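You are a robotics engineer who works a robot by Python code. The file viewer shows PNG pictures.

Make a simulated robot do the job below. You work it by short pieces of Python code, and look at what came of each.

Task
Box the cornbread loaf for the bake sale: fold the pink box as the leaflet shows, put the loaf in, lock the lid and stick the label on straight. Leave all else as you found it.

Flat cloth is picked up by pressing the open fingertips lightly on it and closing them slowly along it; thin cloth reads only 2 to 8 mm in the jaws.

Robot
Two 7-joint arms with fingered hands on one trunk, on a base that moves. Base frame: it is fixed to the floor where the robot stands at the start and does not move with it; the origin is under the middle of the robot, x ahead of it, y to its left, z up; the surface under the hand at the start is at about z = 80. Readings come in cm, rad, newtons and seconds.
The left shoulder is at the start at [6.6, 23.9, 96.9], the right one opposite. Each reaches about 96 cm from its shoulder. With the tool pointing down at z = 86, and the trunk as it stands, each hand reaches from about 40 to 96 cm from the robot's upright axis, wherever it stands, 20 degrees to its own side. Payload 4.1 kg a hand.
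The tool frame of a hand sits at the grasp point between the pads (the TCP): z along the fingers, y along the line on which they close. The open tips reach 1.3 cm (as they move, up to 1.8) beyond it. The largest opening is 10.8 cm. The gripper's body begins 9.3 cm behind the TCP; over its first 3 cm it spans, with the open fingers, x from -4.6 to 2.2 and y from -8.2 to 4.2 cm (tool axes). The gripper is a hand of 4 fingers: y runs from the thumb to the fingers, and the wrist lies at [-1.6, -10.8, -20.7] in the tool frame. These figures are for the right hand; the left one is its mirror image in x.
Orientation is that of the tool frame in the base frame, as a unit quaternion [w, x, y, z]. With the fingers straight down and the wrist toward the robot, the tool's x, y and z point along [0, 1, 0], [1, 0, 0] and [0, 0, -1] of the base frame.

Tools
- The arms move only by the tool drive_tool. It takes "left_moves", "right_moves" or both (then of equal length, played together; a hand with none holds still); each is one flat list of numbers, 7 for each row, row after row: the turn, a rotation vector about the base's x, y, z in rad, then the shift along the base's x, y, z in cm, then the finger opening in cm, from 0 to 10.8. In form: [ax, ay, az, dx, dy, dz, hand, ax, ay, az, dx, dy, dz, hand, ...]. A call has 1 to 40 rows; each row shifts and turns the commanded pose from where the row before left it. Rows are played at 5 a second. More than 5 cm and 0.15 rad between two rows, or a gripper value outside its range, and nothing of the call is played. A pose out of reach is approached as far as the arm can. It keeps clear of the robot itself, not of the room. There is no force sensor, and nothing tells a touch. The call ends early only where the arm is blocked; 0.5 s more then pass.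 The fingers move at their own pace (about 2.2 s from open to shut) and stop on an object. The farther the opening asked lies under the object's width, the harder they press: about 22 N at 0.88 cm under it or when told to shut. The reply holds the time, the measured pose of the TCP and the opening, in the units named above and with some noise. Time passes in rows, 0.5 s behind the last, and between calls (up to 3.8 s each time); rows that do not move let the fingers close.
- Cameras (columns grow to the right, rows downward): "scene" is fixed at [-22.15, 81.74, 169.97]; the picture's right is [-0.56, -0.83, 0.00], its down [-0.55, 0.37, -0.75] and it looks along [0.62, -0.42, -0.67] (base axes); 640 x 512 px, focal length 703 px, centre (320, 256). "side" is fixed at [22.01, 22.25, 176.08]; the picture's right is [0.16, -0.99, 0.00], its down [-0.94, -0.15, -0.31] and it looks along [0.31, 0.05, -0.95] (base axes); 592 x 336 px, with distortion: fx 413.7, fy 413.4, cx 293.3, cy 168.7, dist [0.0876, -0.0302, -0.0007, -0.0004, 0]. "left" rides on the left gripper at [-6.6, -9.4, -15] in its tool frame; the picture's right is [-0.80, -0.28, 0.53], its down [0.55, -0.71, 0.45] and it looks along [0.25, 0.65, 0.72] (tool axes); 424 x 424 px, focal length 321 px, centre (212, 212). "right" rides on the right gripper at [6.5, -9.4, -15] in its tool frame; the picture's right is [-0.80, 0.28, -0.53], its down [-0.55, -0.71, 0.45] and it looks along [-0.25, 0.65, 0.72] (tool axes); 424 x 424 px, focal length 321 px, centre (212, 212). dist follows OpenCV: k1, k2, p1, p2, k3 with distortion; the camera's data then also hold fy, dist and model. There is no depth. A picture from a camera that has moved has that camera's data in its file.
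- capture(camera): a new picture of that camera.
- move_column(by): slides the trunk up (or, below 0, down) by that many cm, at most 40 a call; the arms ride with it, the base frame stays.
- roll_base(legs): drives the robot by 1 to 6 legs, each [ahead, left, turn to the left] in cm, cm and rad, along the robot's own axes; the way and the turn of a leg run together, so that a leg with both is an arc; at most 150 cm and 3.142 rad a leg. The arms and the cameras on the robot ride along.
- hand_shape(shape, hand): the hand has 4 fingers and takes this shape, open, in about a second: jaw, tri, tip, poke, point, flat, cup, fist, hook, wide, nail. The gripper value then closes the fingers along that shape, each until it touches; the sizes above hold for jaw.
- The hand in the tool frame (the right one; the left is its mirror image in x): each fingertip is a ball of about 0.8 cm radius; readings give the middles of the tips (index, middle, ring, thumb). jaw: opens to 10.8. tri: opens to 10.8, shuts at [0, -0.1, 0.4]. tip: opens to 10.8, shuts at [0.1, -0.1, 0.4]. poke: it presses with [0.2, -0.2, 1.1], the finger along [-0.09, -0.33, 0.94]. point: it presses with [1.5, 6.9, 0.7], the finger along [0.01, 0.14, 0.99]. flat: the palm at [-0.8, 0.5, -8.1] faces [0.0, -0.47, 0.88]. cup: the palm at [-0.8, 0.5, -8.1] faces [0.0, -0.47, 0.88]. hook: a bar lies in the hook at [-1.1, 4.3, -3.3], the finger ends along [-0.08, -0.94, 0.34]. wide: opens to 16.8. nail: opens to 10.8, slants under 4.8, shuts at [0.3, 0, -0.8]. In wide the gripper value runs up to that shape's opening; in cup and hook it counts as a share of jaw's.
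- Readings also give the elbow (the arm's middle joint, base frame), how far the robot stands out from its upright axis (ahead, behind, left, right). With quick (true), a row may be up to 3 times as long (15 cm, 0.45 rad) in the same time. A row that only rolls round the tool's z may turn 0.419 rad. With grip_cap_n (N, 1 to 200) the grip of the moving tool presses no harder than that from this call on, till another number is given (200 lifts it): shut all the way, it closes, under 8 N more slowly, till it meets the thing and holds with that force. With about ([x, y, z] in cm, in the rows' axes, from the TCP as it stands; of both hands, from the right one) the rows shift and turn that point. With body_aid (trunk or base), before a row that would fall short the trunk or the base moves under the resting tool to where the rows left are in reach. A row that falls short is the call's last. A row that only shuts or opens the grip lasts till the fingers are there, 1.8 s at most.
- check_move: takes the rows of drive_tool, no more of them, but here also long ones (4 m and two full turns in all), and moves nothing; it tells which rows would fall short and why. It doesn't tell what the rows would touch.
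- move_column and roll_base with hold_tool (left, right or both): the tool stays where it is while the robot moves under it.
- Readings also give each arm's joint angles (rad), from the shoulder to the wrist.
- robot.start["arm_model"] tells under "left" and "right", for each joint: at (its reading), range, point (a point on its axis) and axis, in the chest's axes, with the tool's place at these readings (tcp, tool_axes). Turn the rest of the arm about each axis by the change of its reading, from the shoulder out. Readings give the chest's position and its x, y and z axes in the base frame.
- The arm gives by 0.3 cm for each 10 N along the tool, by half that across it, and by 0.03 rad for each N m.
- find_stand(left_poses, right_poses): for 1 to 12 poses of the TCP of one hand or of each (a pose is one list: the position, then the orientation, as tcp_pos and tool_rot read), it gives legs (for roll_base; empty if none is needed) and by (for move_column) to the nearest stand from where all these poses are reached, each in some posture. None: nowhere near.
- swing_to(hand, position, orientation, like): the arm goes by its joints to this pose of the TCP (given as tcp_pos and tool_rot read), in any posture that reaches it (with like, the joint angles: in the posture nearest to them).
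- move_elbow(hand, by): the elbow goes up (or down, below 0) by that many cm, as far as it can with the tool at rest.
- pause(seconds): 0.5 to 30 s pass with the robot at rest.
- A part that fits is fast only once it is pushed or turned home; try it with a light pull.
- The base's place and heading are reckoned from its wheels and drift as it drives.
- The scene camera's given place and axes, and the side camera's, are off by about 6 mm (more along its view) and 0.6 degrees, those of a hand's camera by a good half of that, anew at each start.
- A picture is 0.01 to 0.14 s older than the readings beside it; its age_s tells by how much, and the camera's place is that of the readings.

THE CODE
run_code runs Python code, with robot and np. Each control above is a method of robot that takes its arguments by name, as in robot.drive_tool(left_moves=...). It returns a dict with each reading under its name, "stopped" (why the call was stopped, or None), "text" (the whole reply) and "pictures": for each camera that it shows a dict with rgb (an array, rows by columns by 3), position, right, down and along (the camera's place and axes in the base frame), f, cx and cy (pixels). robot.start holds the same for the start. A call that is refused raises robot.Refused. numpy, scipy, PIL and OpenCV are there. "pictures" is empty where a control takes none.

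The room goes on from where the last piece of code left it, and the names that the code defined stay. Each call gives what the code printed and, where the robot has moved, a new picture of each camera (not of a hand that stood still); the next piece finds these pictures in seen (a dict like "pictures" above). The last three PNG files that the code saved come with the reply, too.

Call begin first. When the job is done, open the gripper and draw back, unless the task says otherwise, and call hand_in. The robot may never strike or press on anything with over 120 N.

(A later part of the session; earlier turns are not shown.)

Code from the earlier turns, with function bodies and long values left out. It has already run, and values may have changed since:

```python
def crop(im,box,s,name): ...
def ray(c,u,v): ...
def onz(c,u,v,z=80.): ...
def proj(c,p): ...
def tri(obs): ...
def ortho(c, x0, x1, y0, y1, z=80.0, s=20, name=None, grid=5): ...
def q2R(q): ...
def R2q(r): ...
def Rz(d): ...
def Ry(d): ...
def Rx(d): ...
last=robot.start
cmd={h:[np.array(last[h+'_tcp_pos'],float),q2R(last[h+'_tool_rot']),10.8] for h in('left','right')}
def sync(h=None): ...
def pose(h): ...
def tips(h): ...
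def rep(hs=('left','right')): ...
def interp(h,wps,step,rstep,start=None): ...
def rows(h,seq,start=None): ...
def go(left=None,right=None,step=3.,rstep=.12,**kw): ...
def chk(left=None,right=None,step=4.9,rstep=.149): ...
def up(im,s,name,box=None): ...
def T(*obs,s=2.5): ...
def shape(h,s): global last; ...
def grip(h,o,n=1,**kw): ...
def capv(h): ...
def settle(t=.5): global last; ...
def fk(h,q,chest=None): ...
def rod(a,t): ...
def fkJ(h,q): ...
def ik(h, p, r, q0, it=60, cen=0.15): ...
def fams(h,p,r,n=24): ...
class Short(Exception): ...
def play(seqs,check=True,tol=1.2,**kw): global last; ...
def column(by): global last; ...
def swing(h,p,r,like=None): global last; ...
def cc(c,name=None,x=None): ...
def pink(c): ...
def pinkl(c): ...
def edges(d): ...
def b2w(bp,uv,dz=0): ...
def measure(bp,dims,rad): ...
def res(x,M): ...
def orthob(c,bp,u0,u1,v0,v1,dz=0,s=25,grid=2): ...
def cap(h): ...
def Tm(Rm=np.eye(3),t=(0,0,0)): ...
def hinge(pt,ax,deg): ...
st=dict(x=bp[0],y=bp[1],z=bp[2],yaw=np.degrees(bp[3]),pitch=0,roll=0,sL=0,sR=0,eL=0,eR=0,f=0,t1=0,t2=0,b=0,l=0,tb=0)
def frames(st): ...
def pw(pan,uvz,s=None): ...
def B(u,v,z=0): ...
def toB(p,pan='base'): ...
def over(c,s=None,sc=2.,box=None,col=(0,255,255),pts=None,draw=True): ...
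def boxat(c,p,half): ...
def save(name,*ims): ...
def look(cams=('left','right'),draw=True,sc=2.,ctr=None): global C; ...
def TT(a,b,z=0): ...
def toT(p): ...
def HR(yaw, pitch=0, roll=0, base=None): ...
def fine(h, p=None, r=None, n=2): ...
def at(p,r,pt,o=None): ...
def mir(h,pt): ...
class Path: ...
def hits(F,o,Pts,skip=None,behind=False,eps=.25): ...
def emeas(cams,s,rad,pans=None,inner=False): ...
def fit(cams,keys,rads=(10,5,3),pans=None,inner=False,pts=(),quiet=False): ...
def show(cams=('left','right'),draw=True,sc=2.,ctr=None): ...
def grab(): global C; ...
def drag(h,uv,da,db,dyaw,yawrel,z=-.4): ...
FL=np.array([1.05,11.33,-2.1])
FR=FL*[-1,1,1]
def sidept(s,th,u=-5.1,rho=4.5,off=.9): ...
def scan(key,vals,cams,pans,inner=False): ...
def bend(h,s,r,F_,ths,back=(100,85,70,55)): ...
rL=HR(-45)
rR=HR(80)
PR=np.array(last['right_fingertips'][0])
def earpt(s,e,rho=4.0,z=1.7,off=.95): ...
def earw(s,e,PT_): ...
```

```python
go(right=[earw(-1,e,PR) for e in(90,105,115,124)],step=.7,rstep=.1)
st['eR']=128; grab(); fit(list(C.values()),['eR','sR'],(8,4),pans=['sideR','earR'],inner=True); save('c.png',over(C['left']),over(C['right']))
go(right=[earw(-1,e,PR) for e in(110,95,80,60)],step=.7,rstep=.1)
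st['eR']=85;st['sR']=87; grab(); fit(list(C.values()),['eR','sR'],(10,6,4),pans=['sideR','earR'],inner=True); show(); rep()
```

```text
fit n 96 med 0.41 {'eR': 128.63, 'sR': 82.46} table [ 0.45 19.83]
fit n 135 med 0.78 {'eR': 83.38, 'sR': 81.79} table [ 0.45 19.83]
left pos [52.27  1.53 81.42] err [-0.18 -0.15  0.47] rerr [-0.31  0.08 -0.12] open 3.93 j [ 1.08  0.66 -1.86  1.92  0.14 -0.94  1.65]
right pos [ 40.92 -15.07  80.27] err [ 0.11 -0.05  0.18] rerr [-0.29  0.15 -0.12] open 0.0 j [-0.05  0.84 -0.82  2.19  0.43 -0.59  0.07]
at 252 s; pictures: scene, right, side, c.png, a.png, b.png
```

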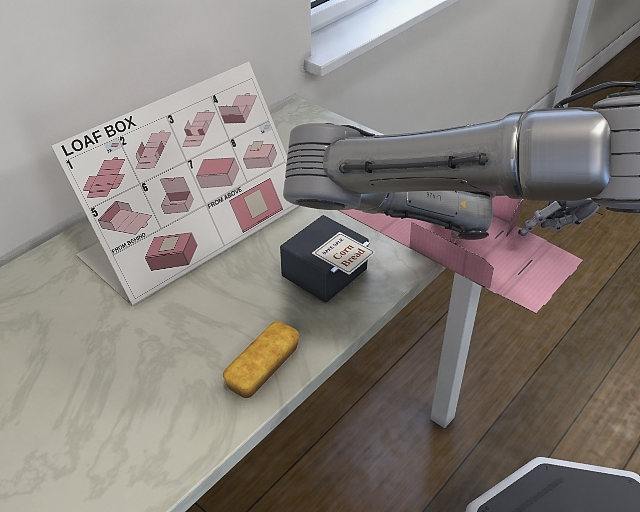

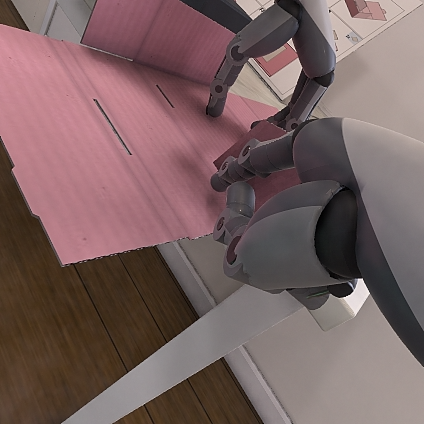

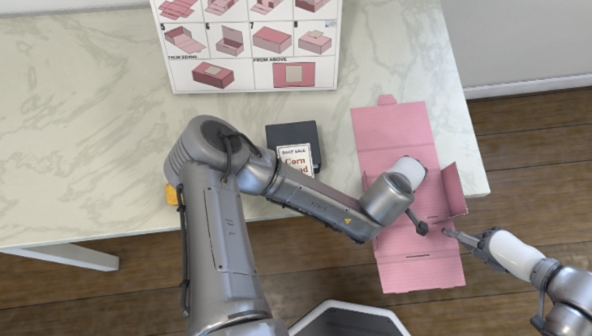

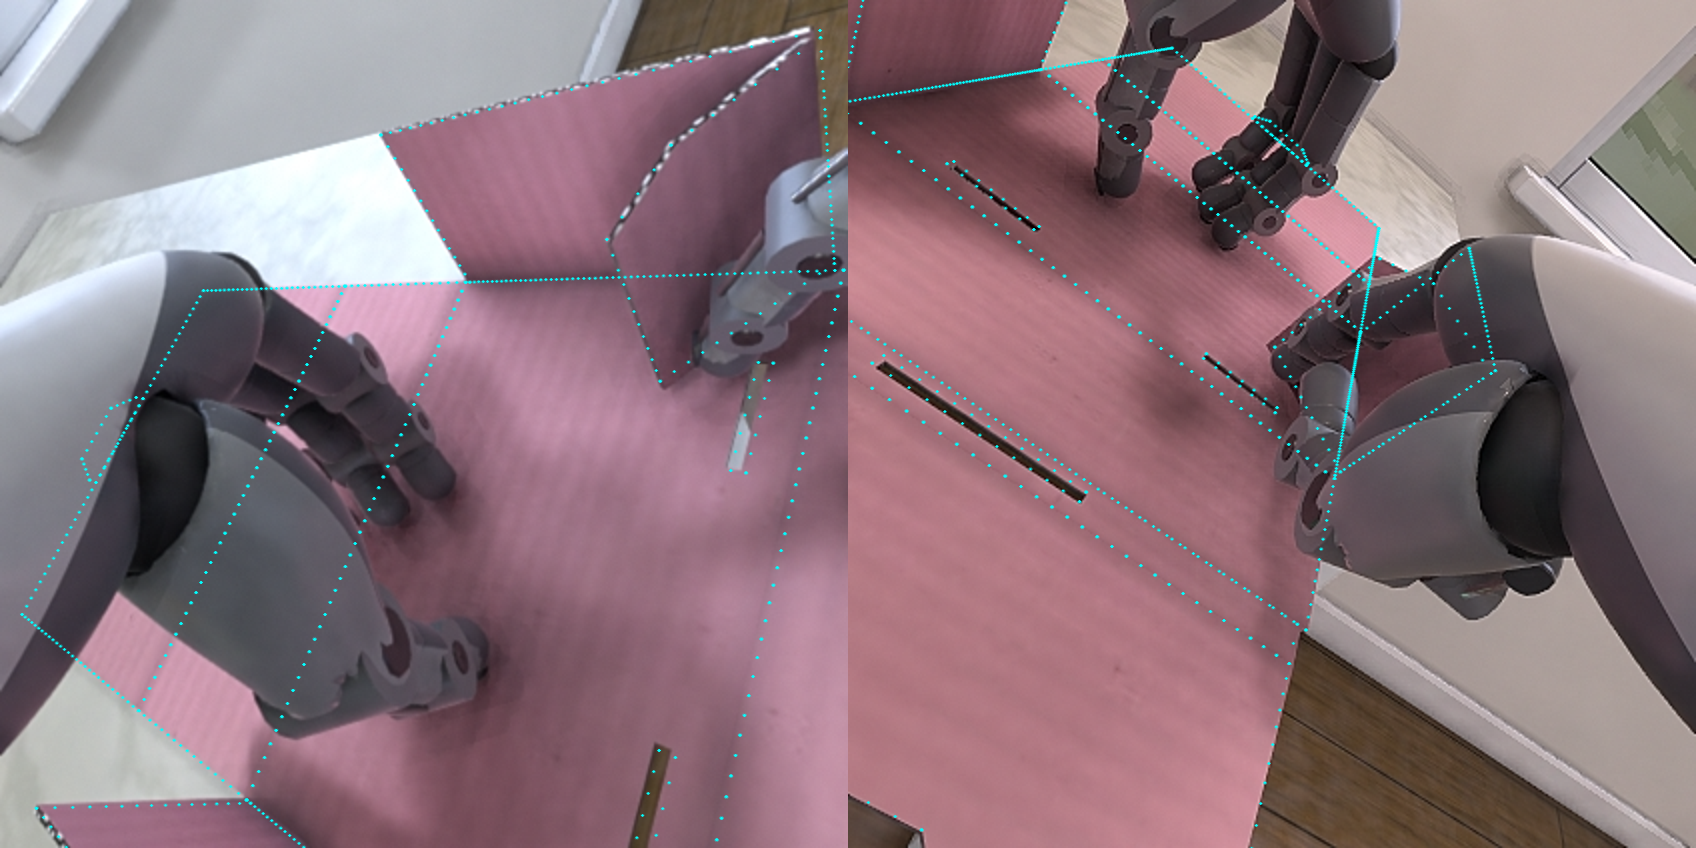

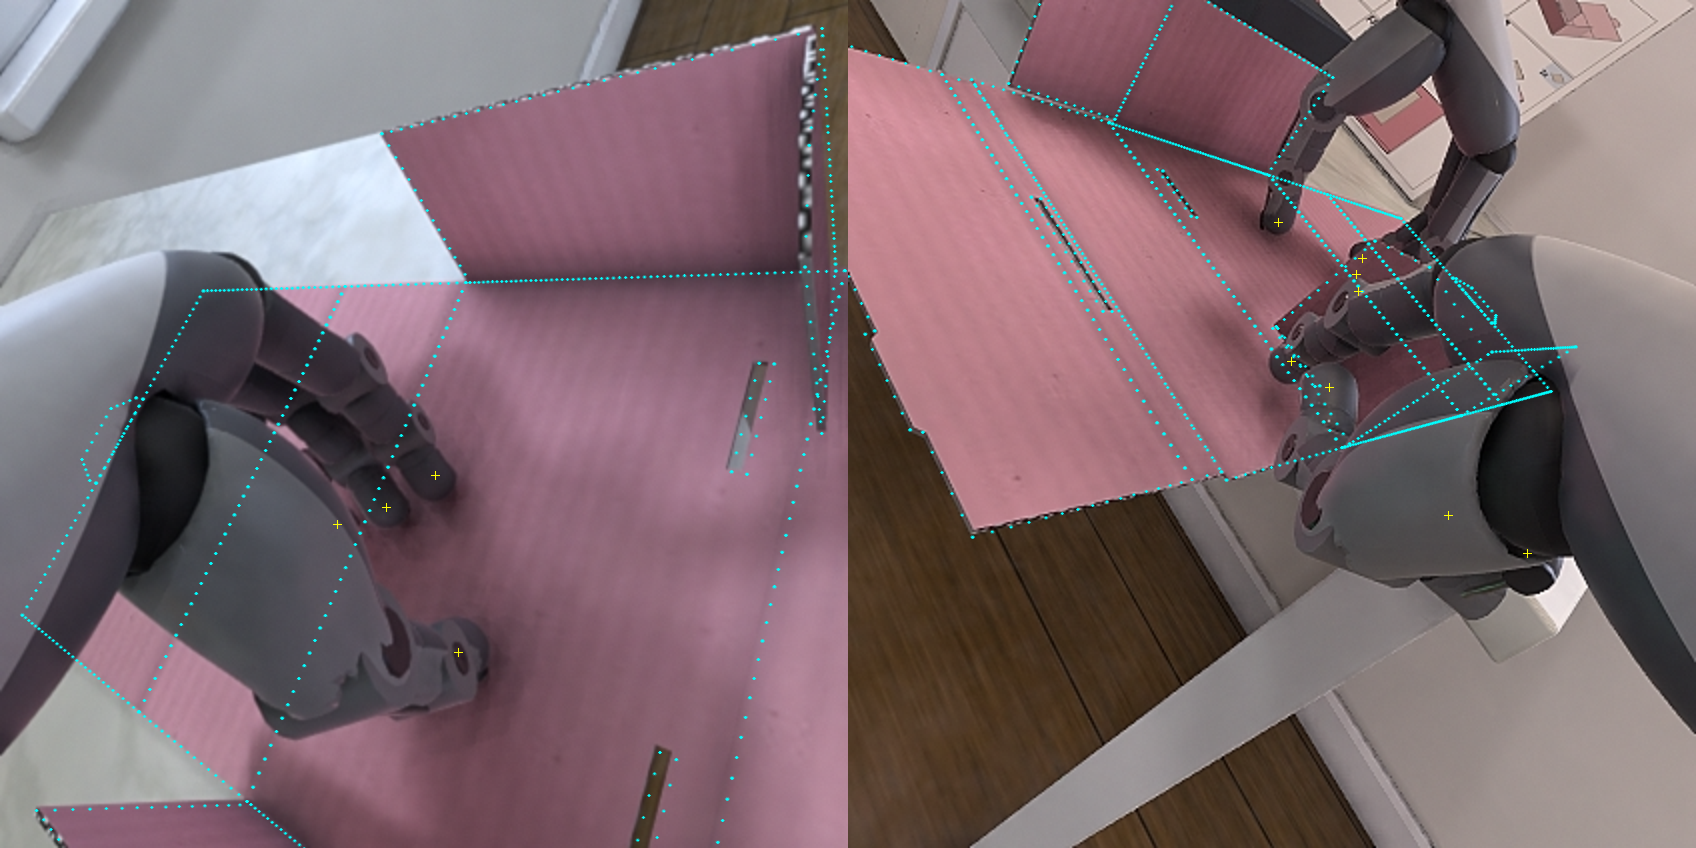

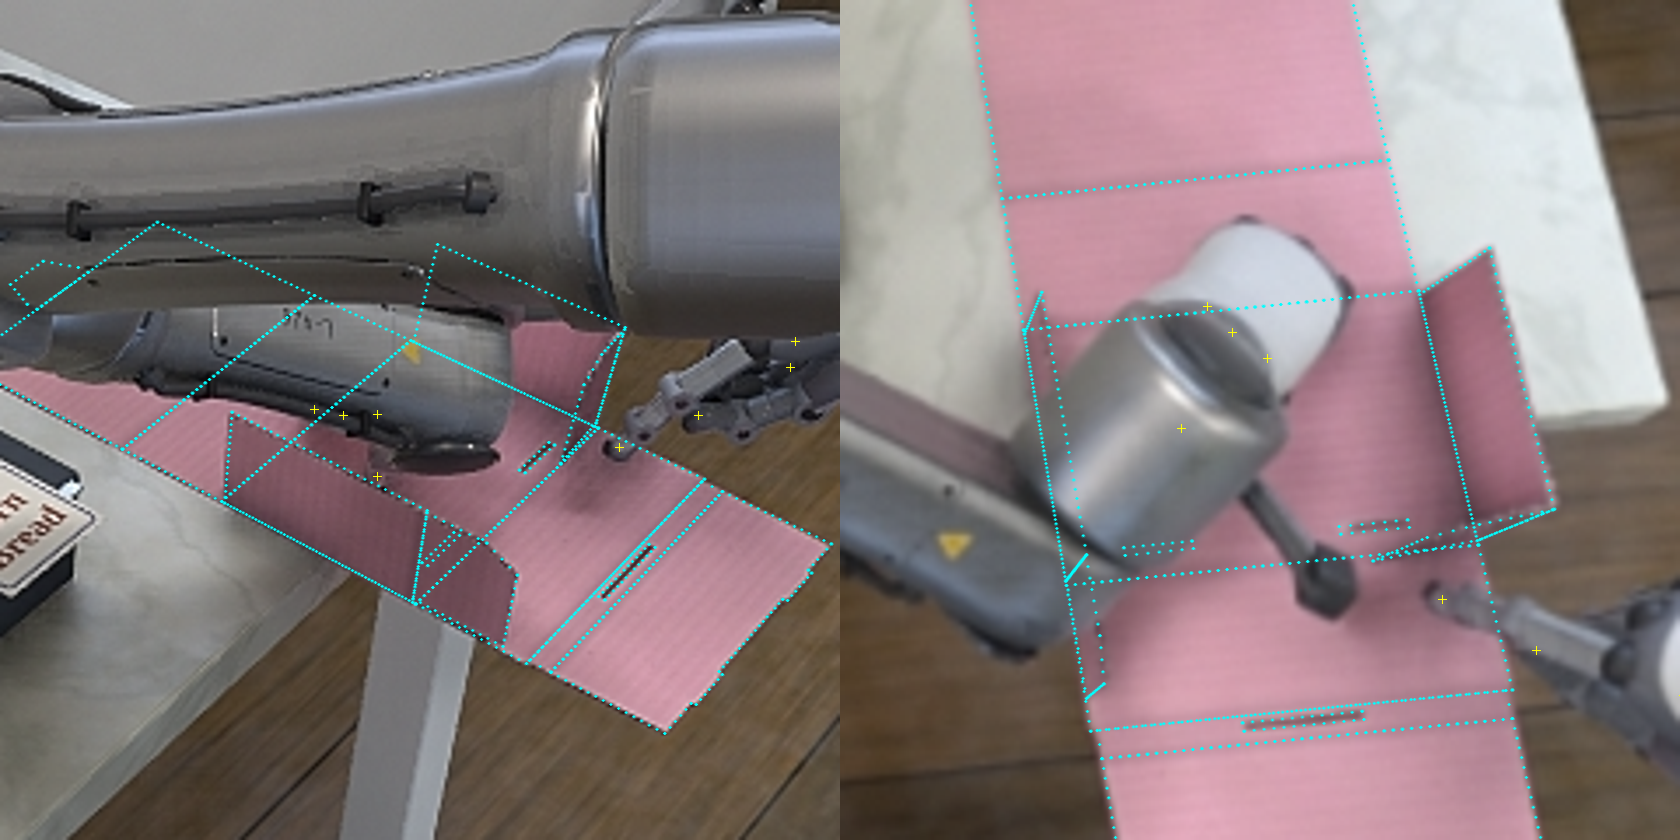

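```python
r=HR(75,15)
go(right=[at(B(-12,-12,4.5),HR(60,15),PR),at(B(-9,-15,4.5),r,PR),at(sidept(-1,65,-3,4.8),r,PR)]); fine('right')
go(right=[at(sidept(-1,th,-3,4.8,1.0),r,PR) for th in(78,86,93)],step=.5)
st['sR']=92; grab(); fit(list(C.values()),['eR','sR'],(8,4),pans=['sideR','earR'],inner=True); save('c.png',over(C['left']),over(C['right']))
go(right=[at(sidept(-1,th,-3,4.8,1.0),r,PR) for th in(85,65)],step=.5)
st['sR']=86; grab(); fit(list(C.values()),['eR','sR'],(8,4),pans=['sideR','earR'],inner=True); show()
```

```text
fit n 186 med 0.59 {'eR': 80.9, 'sR': 90.4} table [ 0.45 19.83]
fit n 174 med 0.71 {'eR': 79.39, 'sR': 87.12} table [ 0.45 19.83]
at 260 s; pictures: scene, right, side, c.png, a.png, b.png
```

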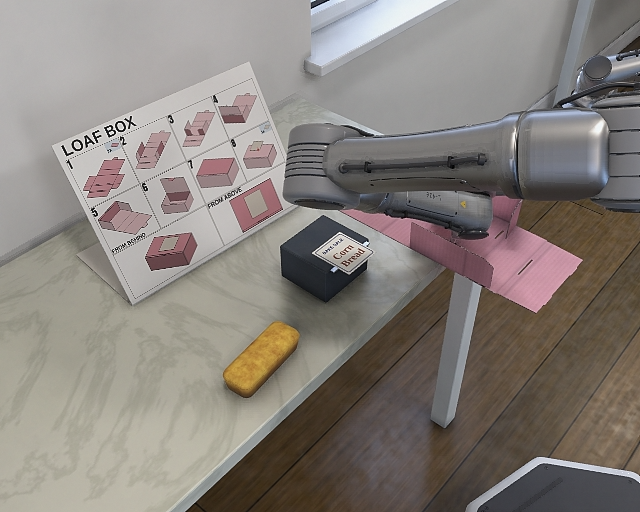

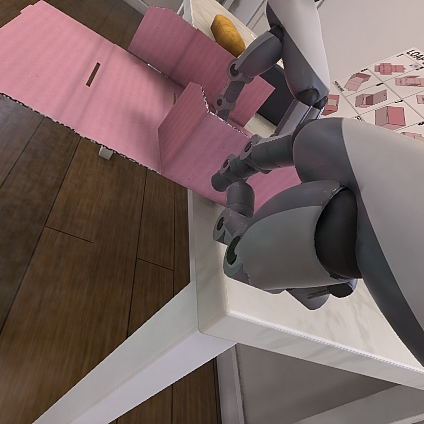

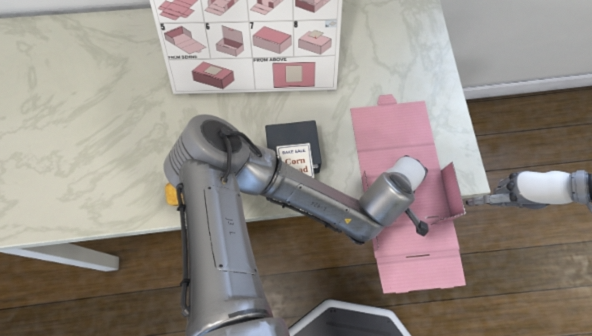

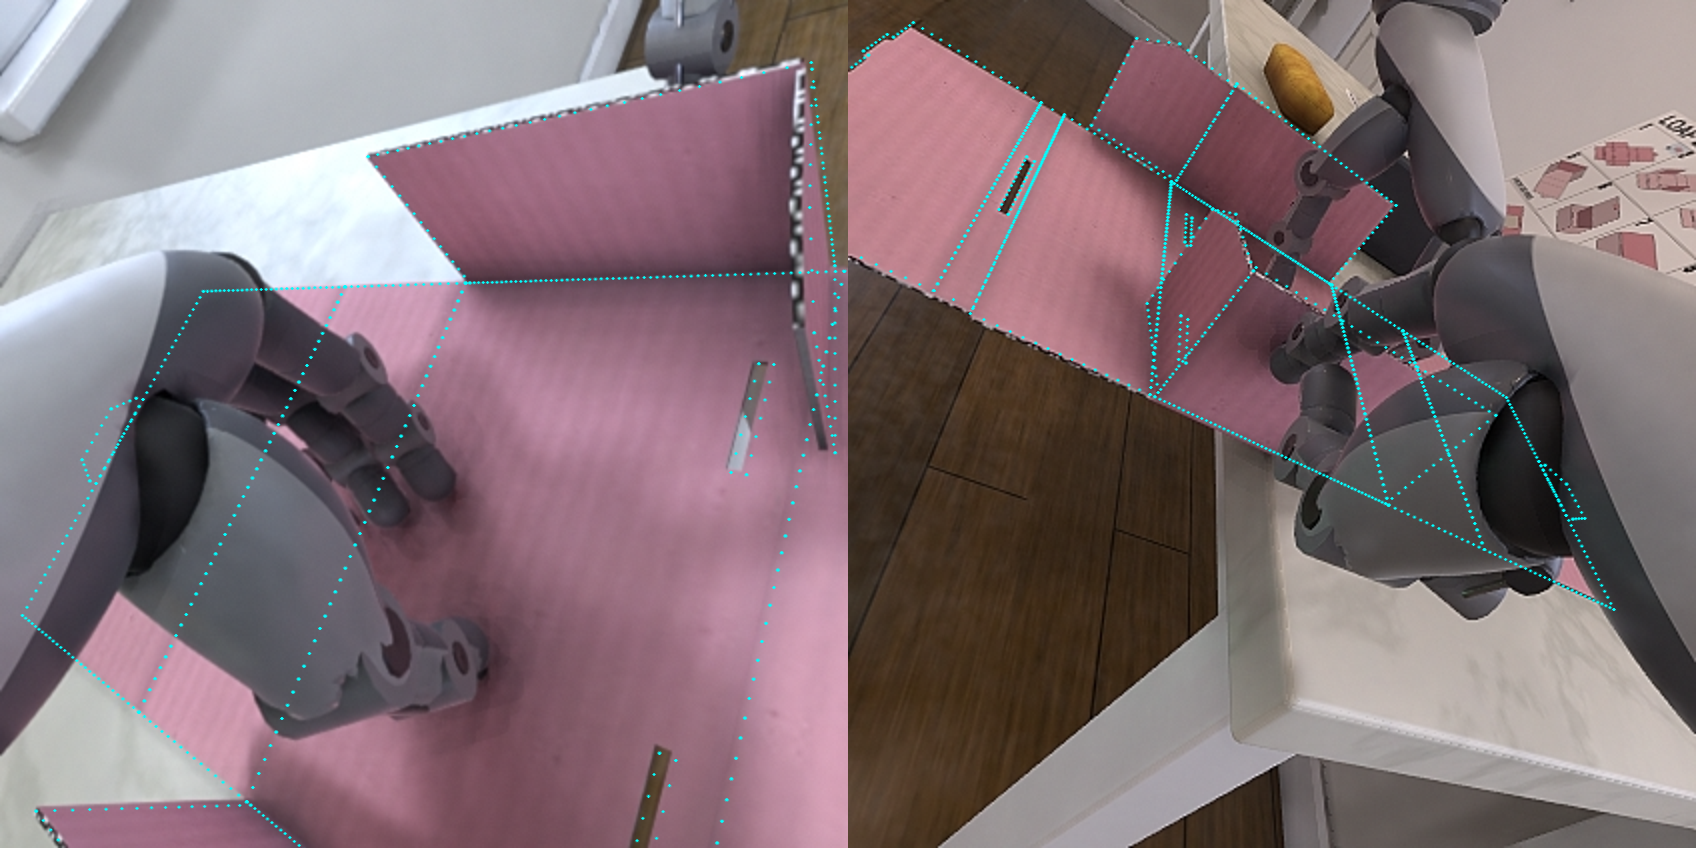

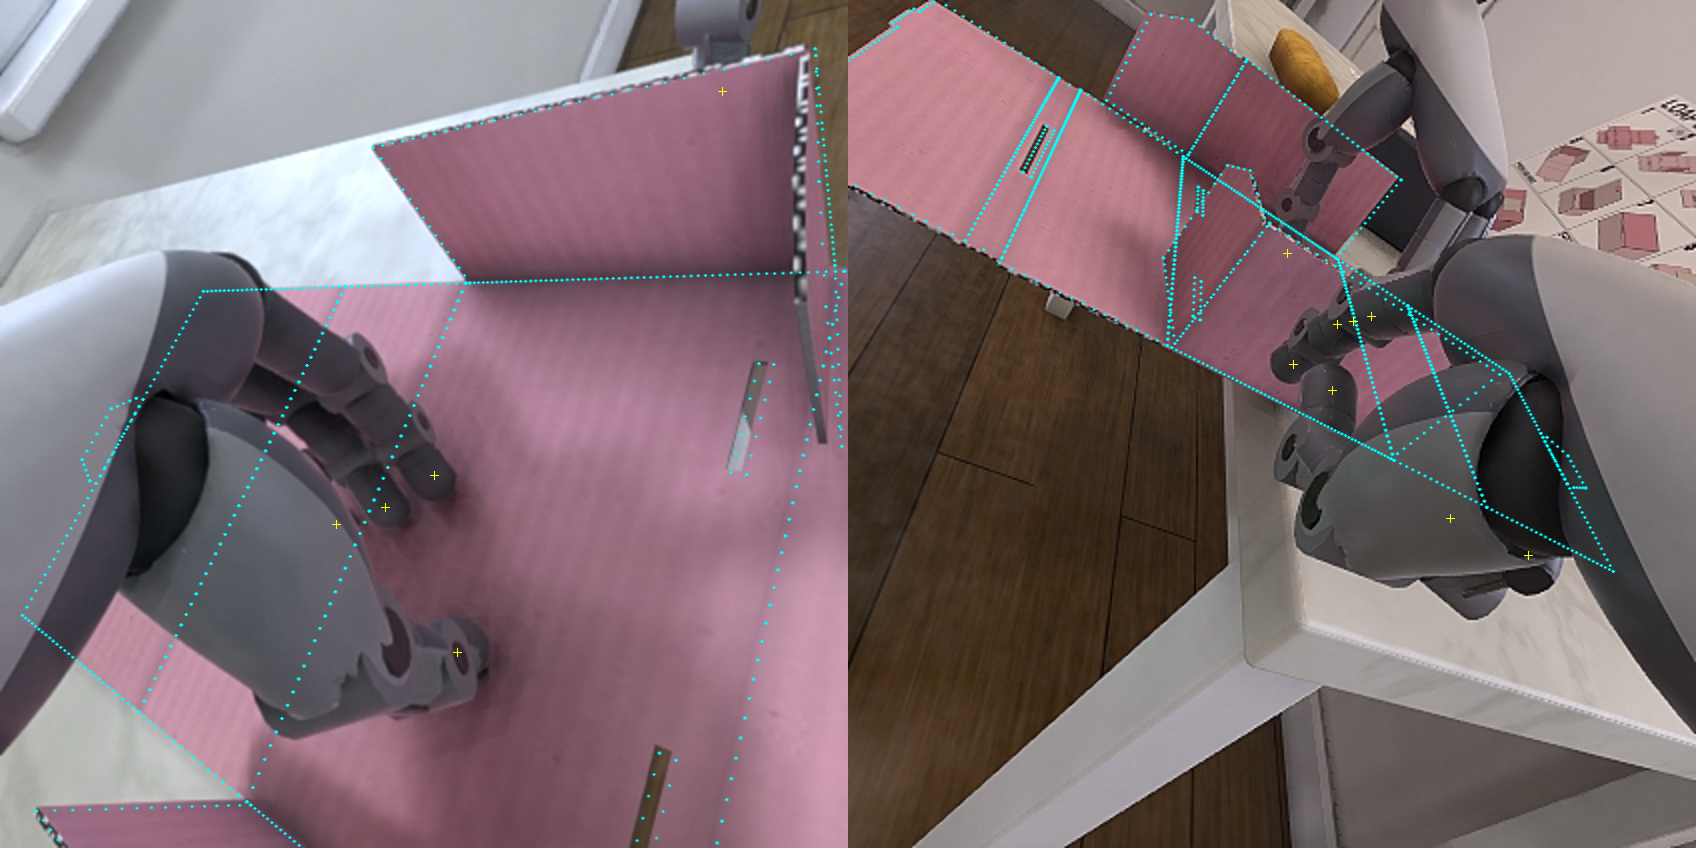

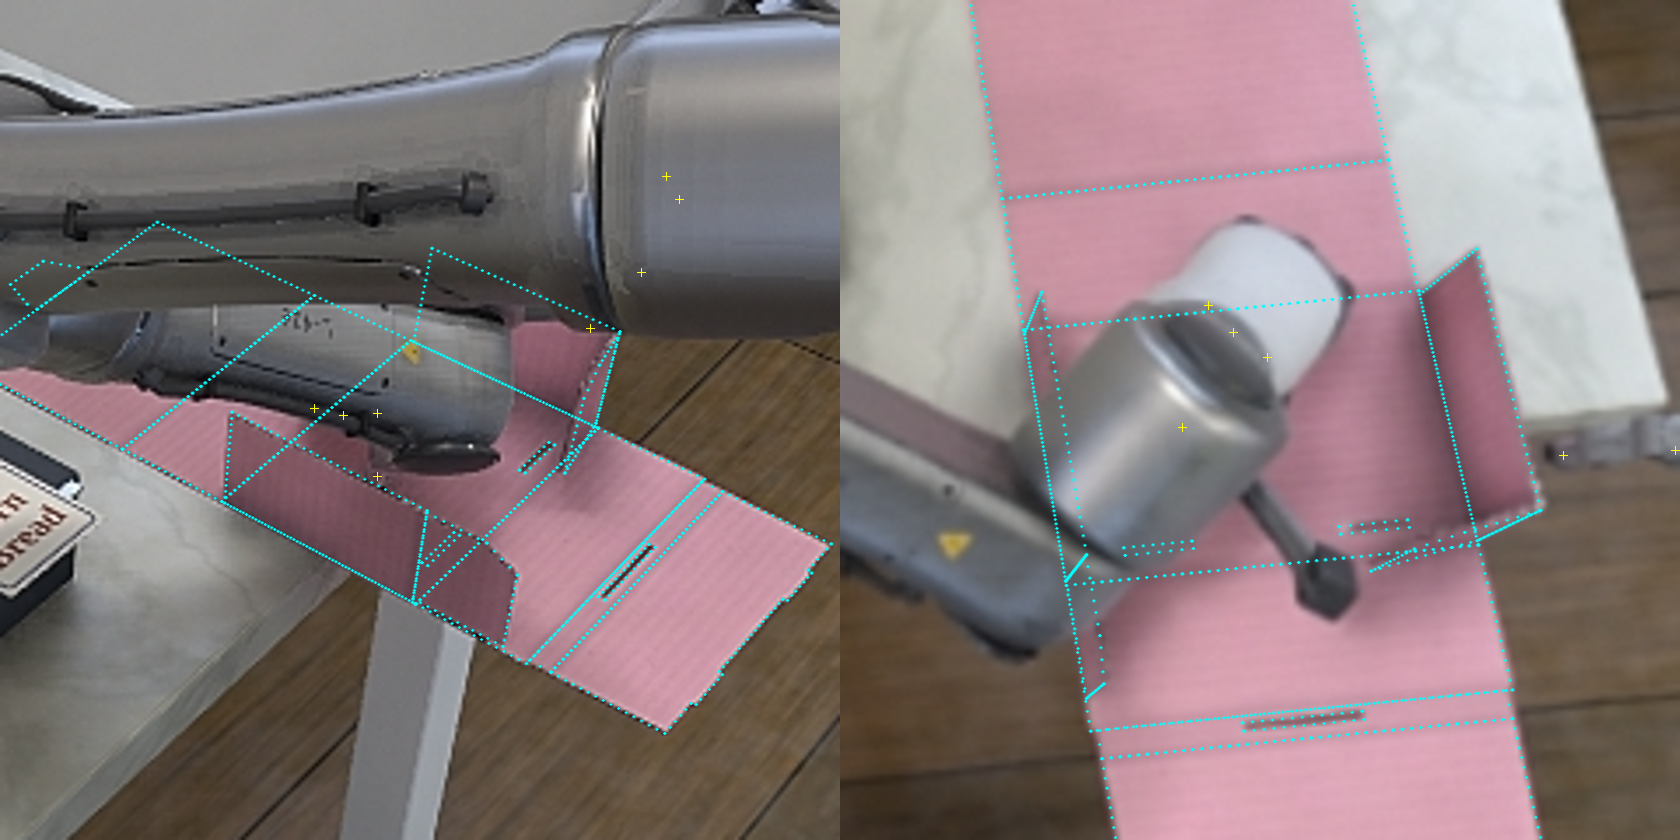

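```python
go(right=[at(B(-3,-17,14),HR(70,5),PR)])
shape('right','jaw'); grip('right',4)
go(left=[(cmd['left'][0]+[0,0,2],None)],step=.5)
go(left=[(cmd['left'][0]+[0,0,10],None),(B(-8,22,14),HR(-70,10))])
shape('left','point'); grip('left',0.0); PL=np.array(last['left_fingertips'][0]); print(PL)
st['eR']=82
grab(); fit(list(C.values()),['x','y','yaw'],(5,3),pans=['base','back','lid','tab','front','inner'])
rR=HR(45)
go(right=[(B(2.5,-1,13),rR),(B(2.5,-1,3),rR)]); fine('right')
go(right=[(B(2.5,-1,.78),rR)],step=.5); print(toB(tips('right')),pose('right')[0]-cmd['right'][0])
def earwL(e): return at(earpt(1,e),HR(-(70-55*max(e,0)/130),15),PL)
go(left=[at(B(-10,15,6),HR(-70,15),PL),earwL(-25)]); fine('left')
chk(left=[earwL(e) for e in(0,30,60,90,124)])
grab(); fit(list(C.values()),['x','y','yaw'],(5,3),pans=['base','back','lid','tab','front','inner']); show(); rep()
```

```text
[-1.47  6.75 -0.05]
fit n 375 med 0.35 {'x': 50.39, 'y': -0.04, 'yaw': 15.62} table [ 0.53 19.86]
[[ 3.84  1.39  0.95]
 [ 5.21  0.2   0.94]
 [ 6.43 -1.11  1.34]
 [ 0.65 -3.21  1.08]] [-0.01 -0.09  0.56]
every row is in reach
left fingertips at the last pose, as now bent (base frame): [[44.5, 4.2, 81.7], [35.7, 7.1, 85.6], [35.4, 8.7, 86.2], [40.5, 4.8, 83.6]]
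fit n 351 med 0.34 {'x': 50.48, 'y': -0.08, 'yaw': 15.5} table [ 0.6 19.8]
left pos [35.64 15.52 80.03] err [-0.    0.2  -0.04] rerr [-0.35 -0.28 -0.25] open 10.39 j [ 0.43  1.15 -1.57  2.04 -0.87 -0.34  1.65]
right pos [52.95 -0.35 81.46] err [-0.12 -0.02  0.51] rerr [ 0.05 -0.25  0.06] open 4.0 j [ 0.78  0.65 -1.38  1.87  0.58 -0.78  0.5 ]
at 285 s; pictures: scene, right, left, side, a.png, b.png
```

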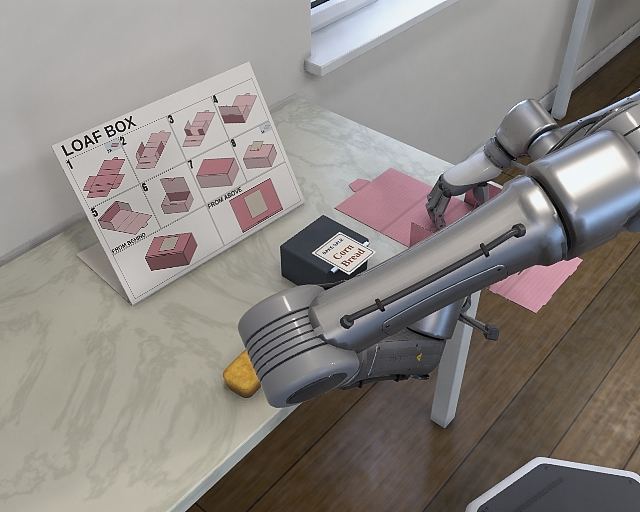

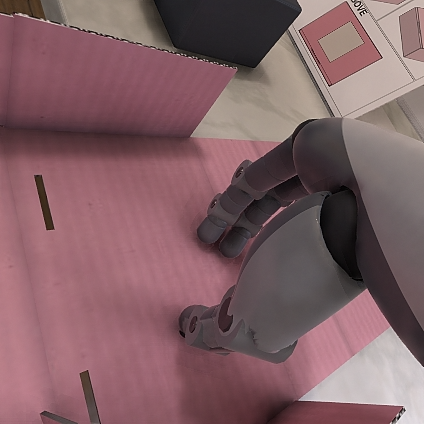

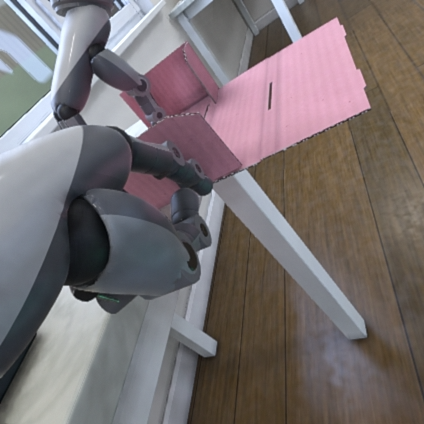

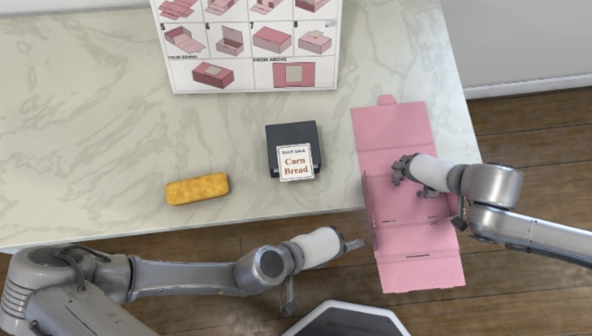

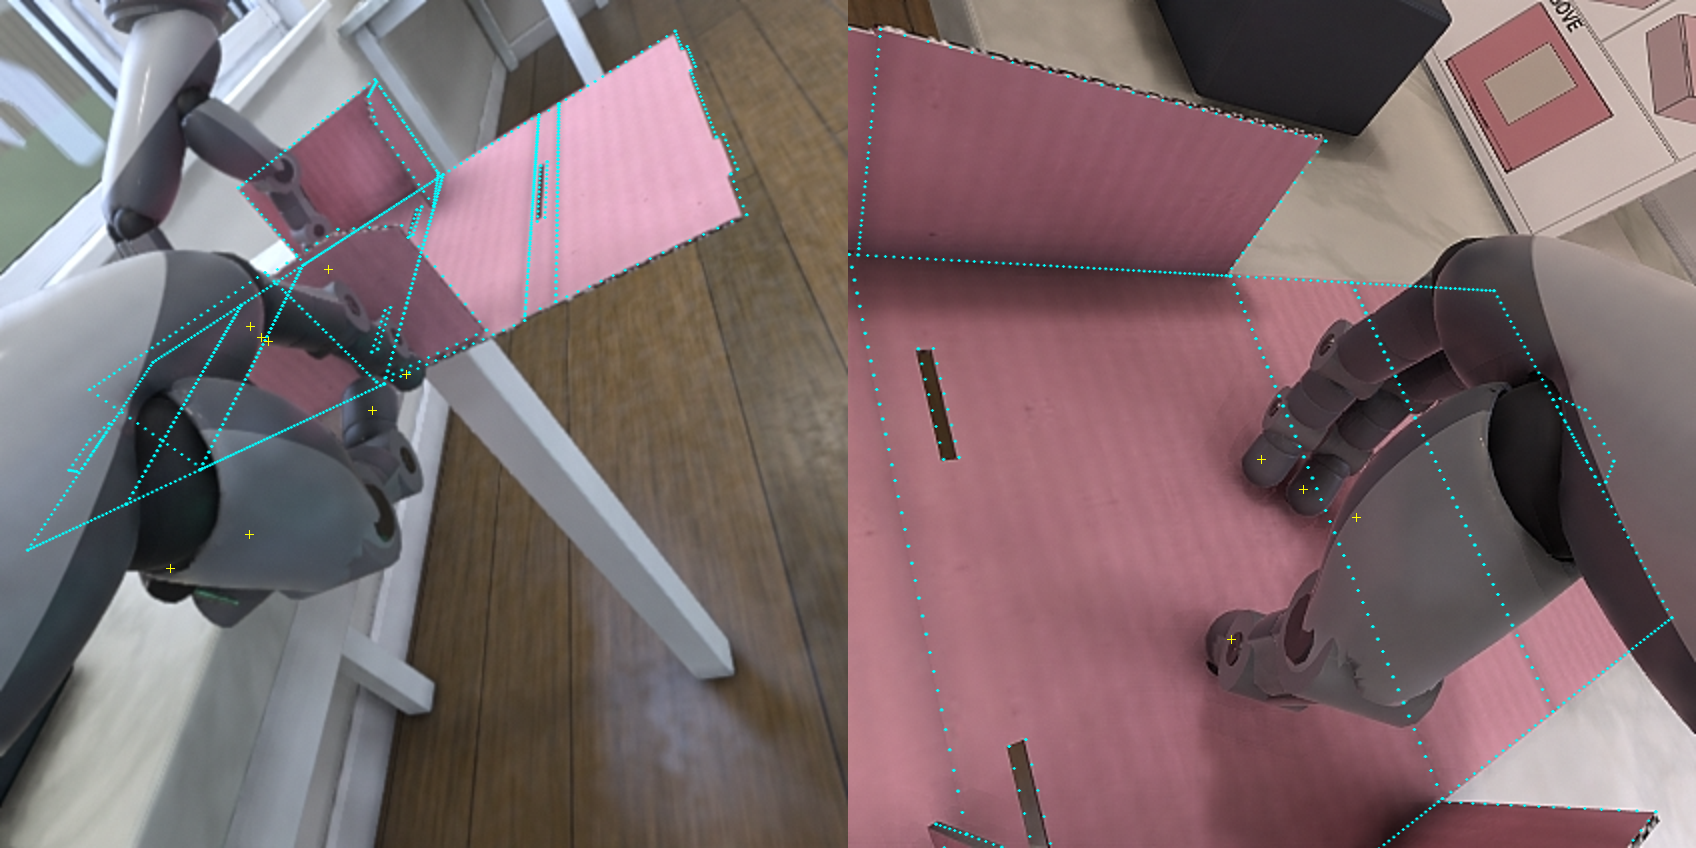

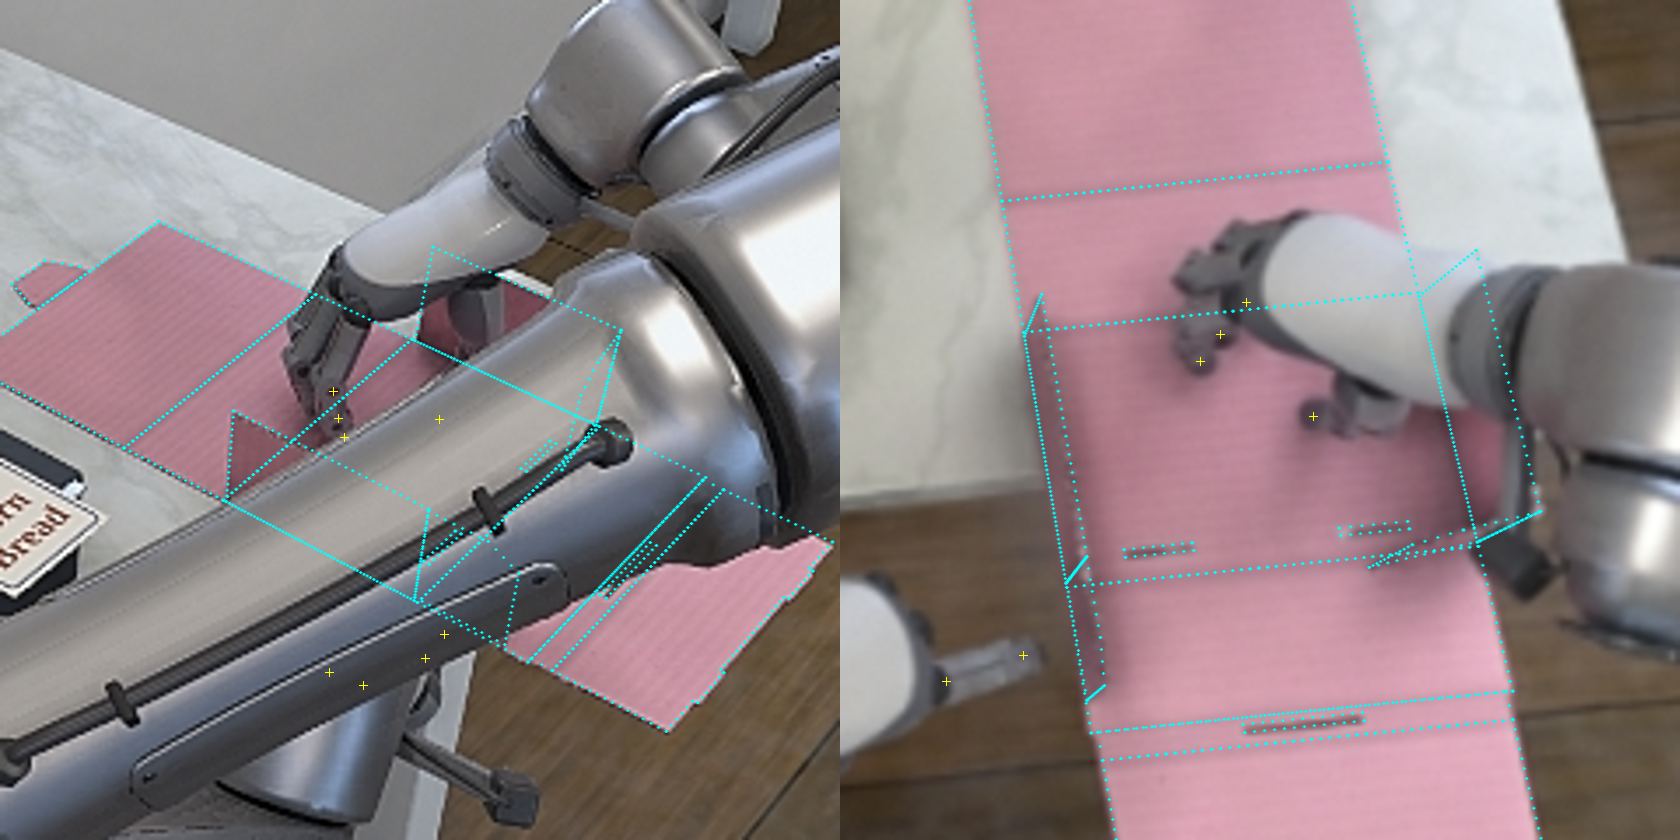

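```python
go(left=[earwL(e) for e in(-10,0,15,30,45,60,75,90,105,115,124)],step=.7,rstep=.1)
st['eL']=128; st['sL']=84; grab(); fit(list(C.values()),['eL','sL'],(8,4),pans=['sideL','earL'],inner=True); save('c.png',over(C['left']),over(C['right']))
go(left=[earwL(e) for e in(110,95,80,60)],step=.7,rstep=.1)
r=HR(-75,15)
go(left=[at(B(-12,12,4.5),HR(-60,15),PL),at(B(-9,15,4.5),r,PL),at(sidept(1,65,-3,4.8),r,PL)]); fine('left')
go(left=[at(sidept(1,th,-3,4.8,1.0),r,PL) for th in(78,86,93)],step=.5)
go(left=[at(sidept(1,th,-3,4.8,1.0),r,PL) for th in(85,65)],step=.5)
st['eL']=83;st['sL']=87; grab(); fit(list(C.values()),['eL','sL'],(10,6,4),pans=['sideL','earL'],inner=True); show(); rep()
```

```text
fit n 122 med 0.52 {'eL': 125.64, 'sL': 87.06} table [ 0.6 19.8]
fit n 111 med 0.97 {'eL': 81.14, 'sL': 89.97} table [ 0.6 19.8]
left pos [42.03 17.42 82.24] err [-0.17 -0.13 -0.06] rerr [0.08 0.09 0.26] open 0.0 j [ 0.55  1.19 -1.5   1.94 -0.88 -0.09  1.75]
right pos [52.96 -0.43 81.51] err [-0.11 -0.1   0.56] rerr [-0.06 -0.22 -0.16] open 4.05 j [ 0.78  0.65 -1.38  1.88  0.58 -0.79  0.5 ]
at 299 s; pictures: scene, left, side, c.png, a.png, b.png
```

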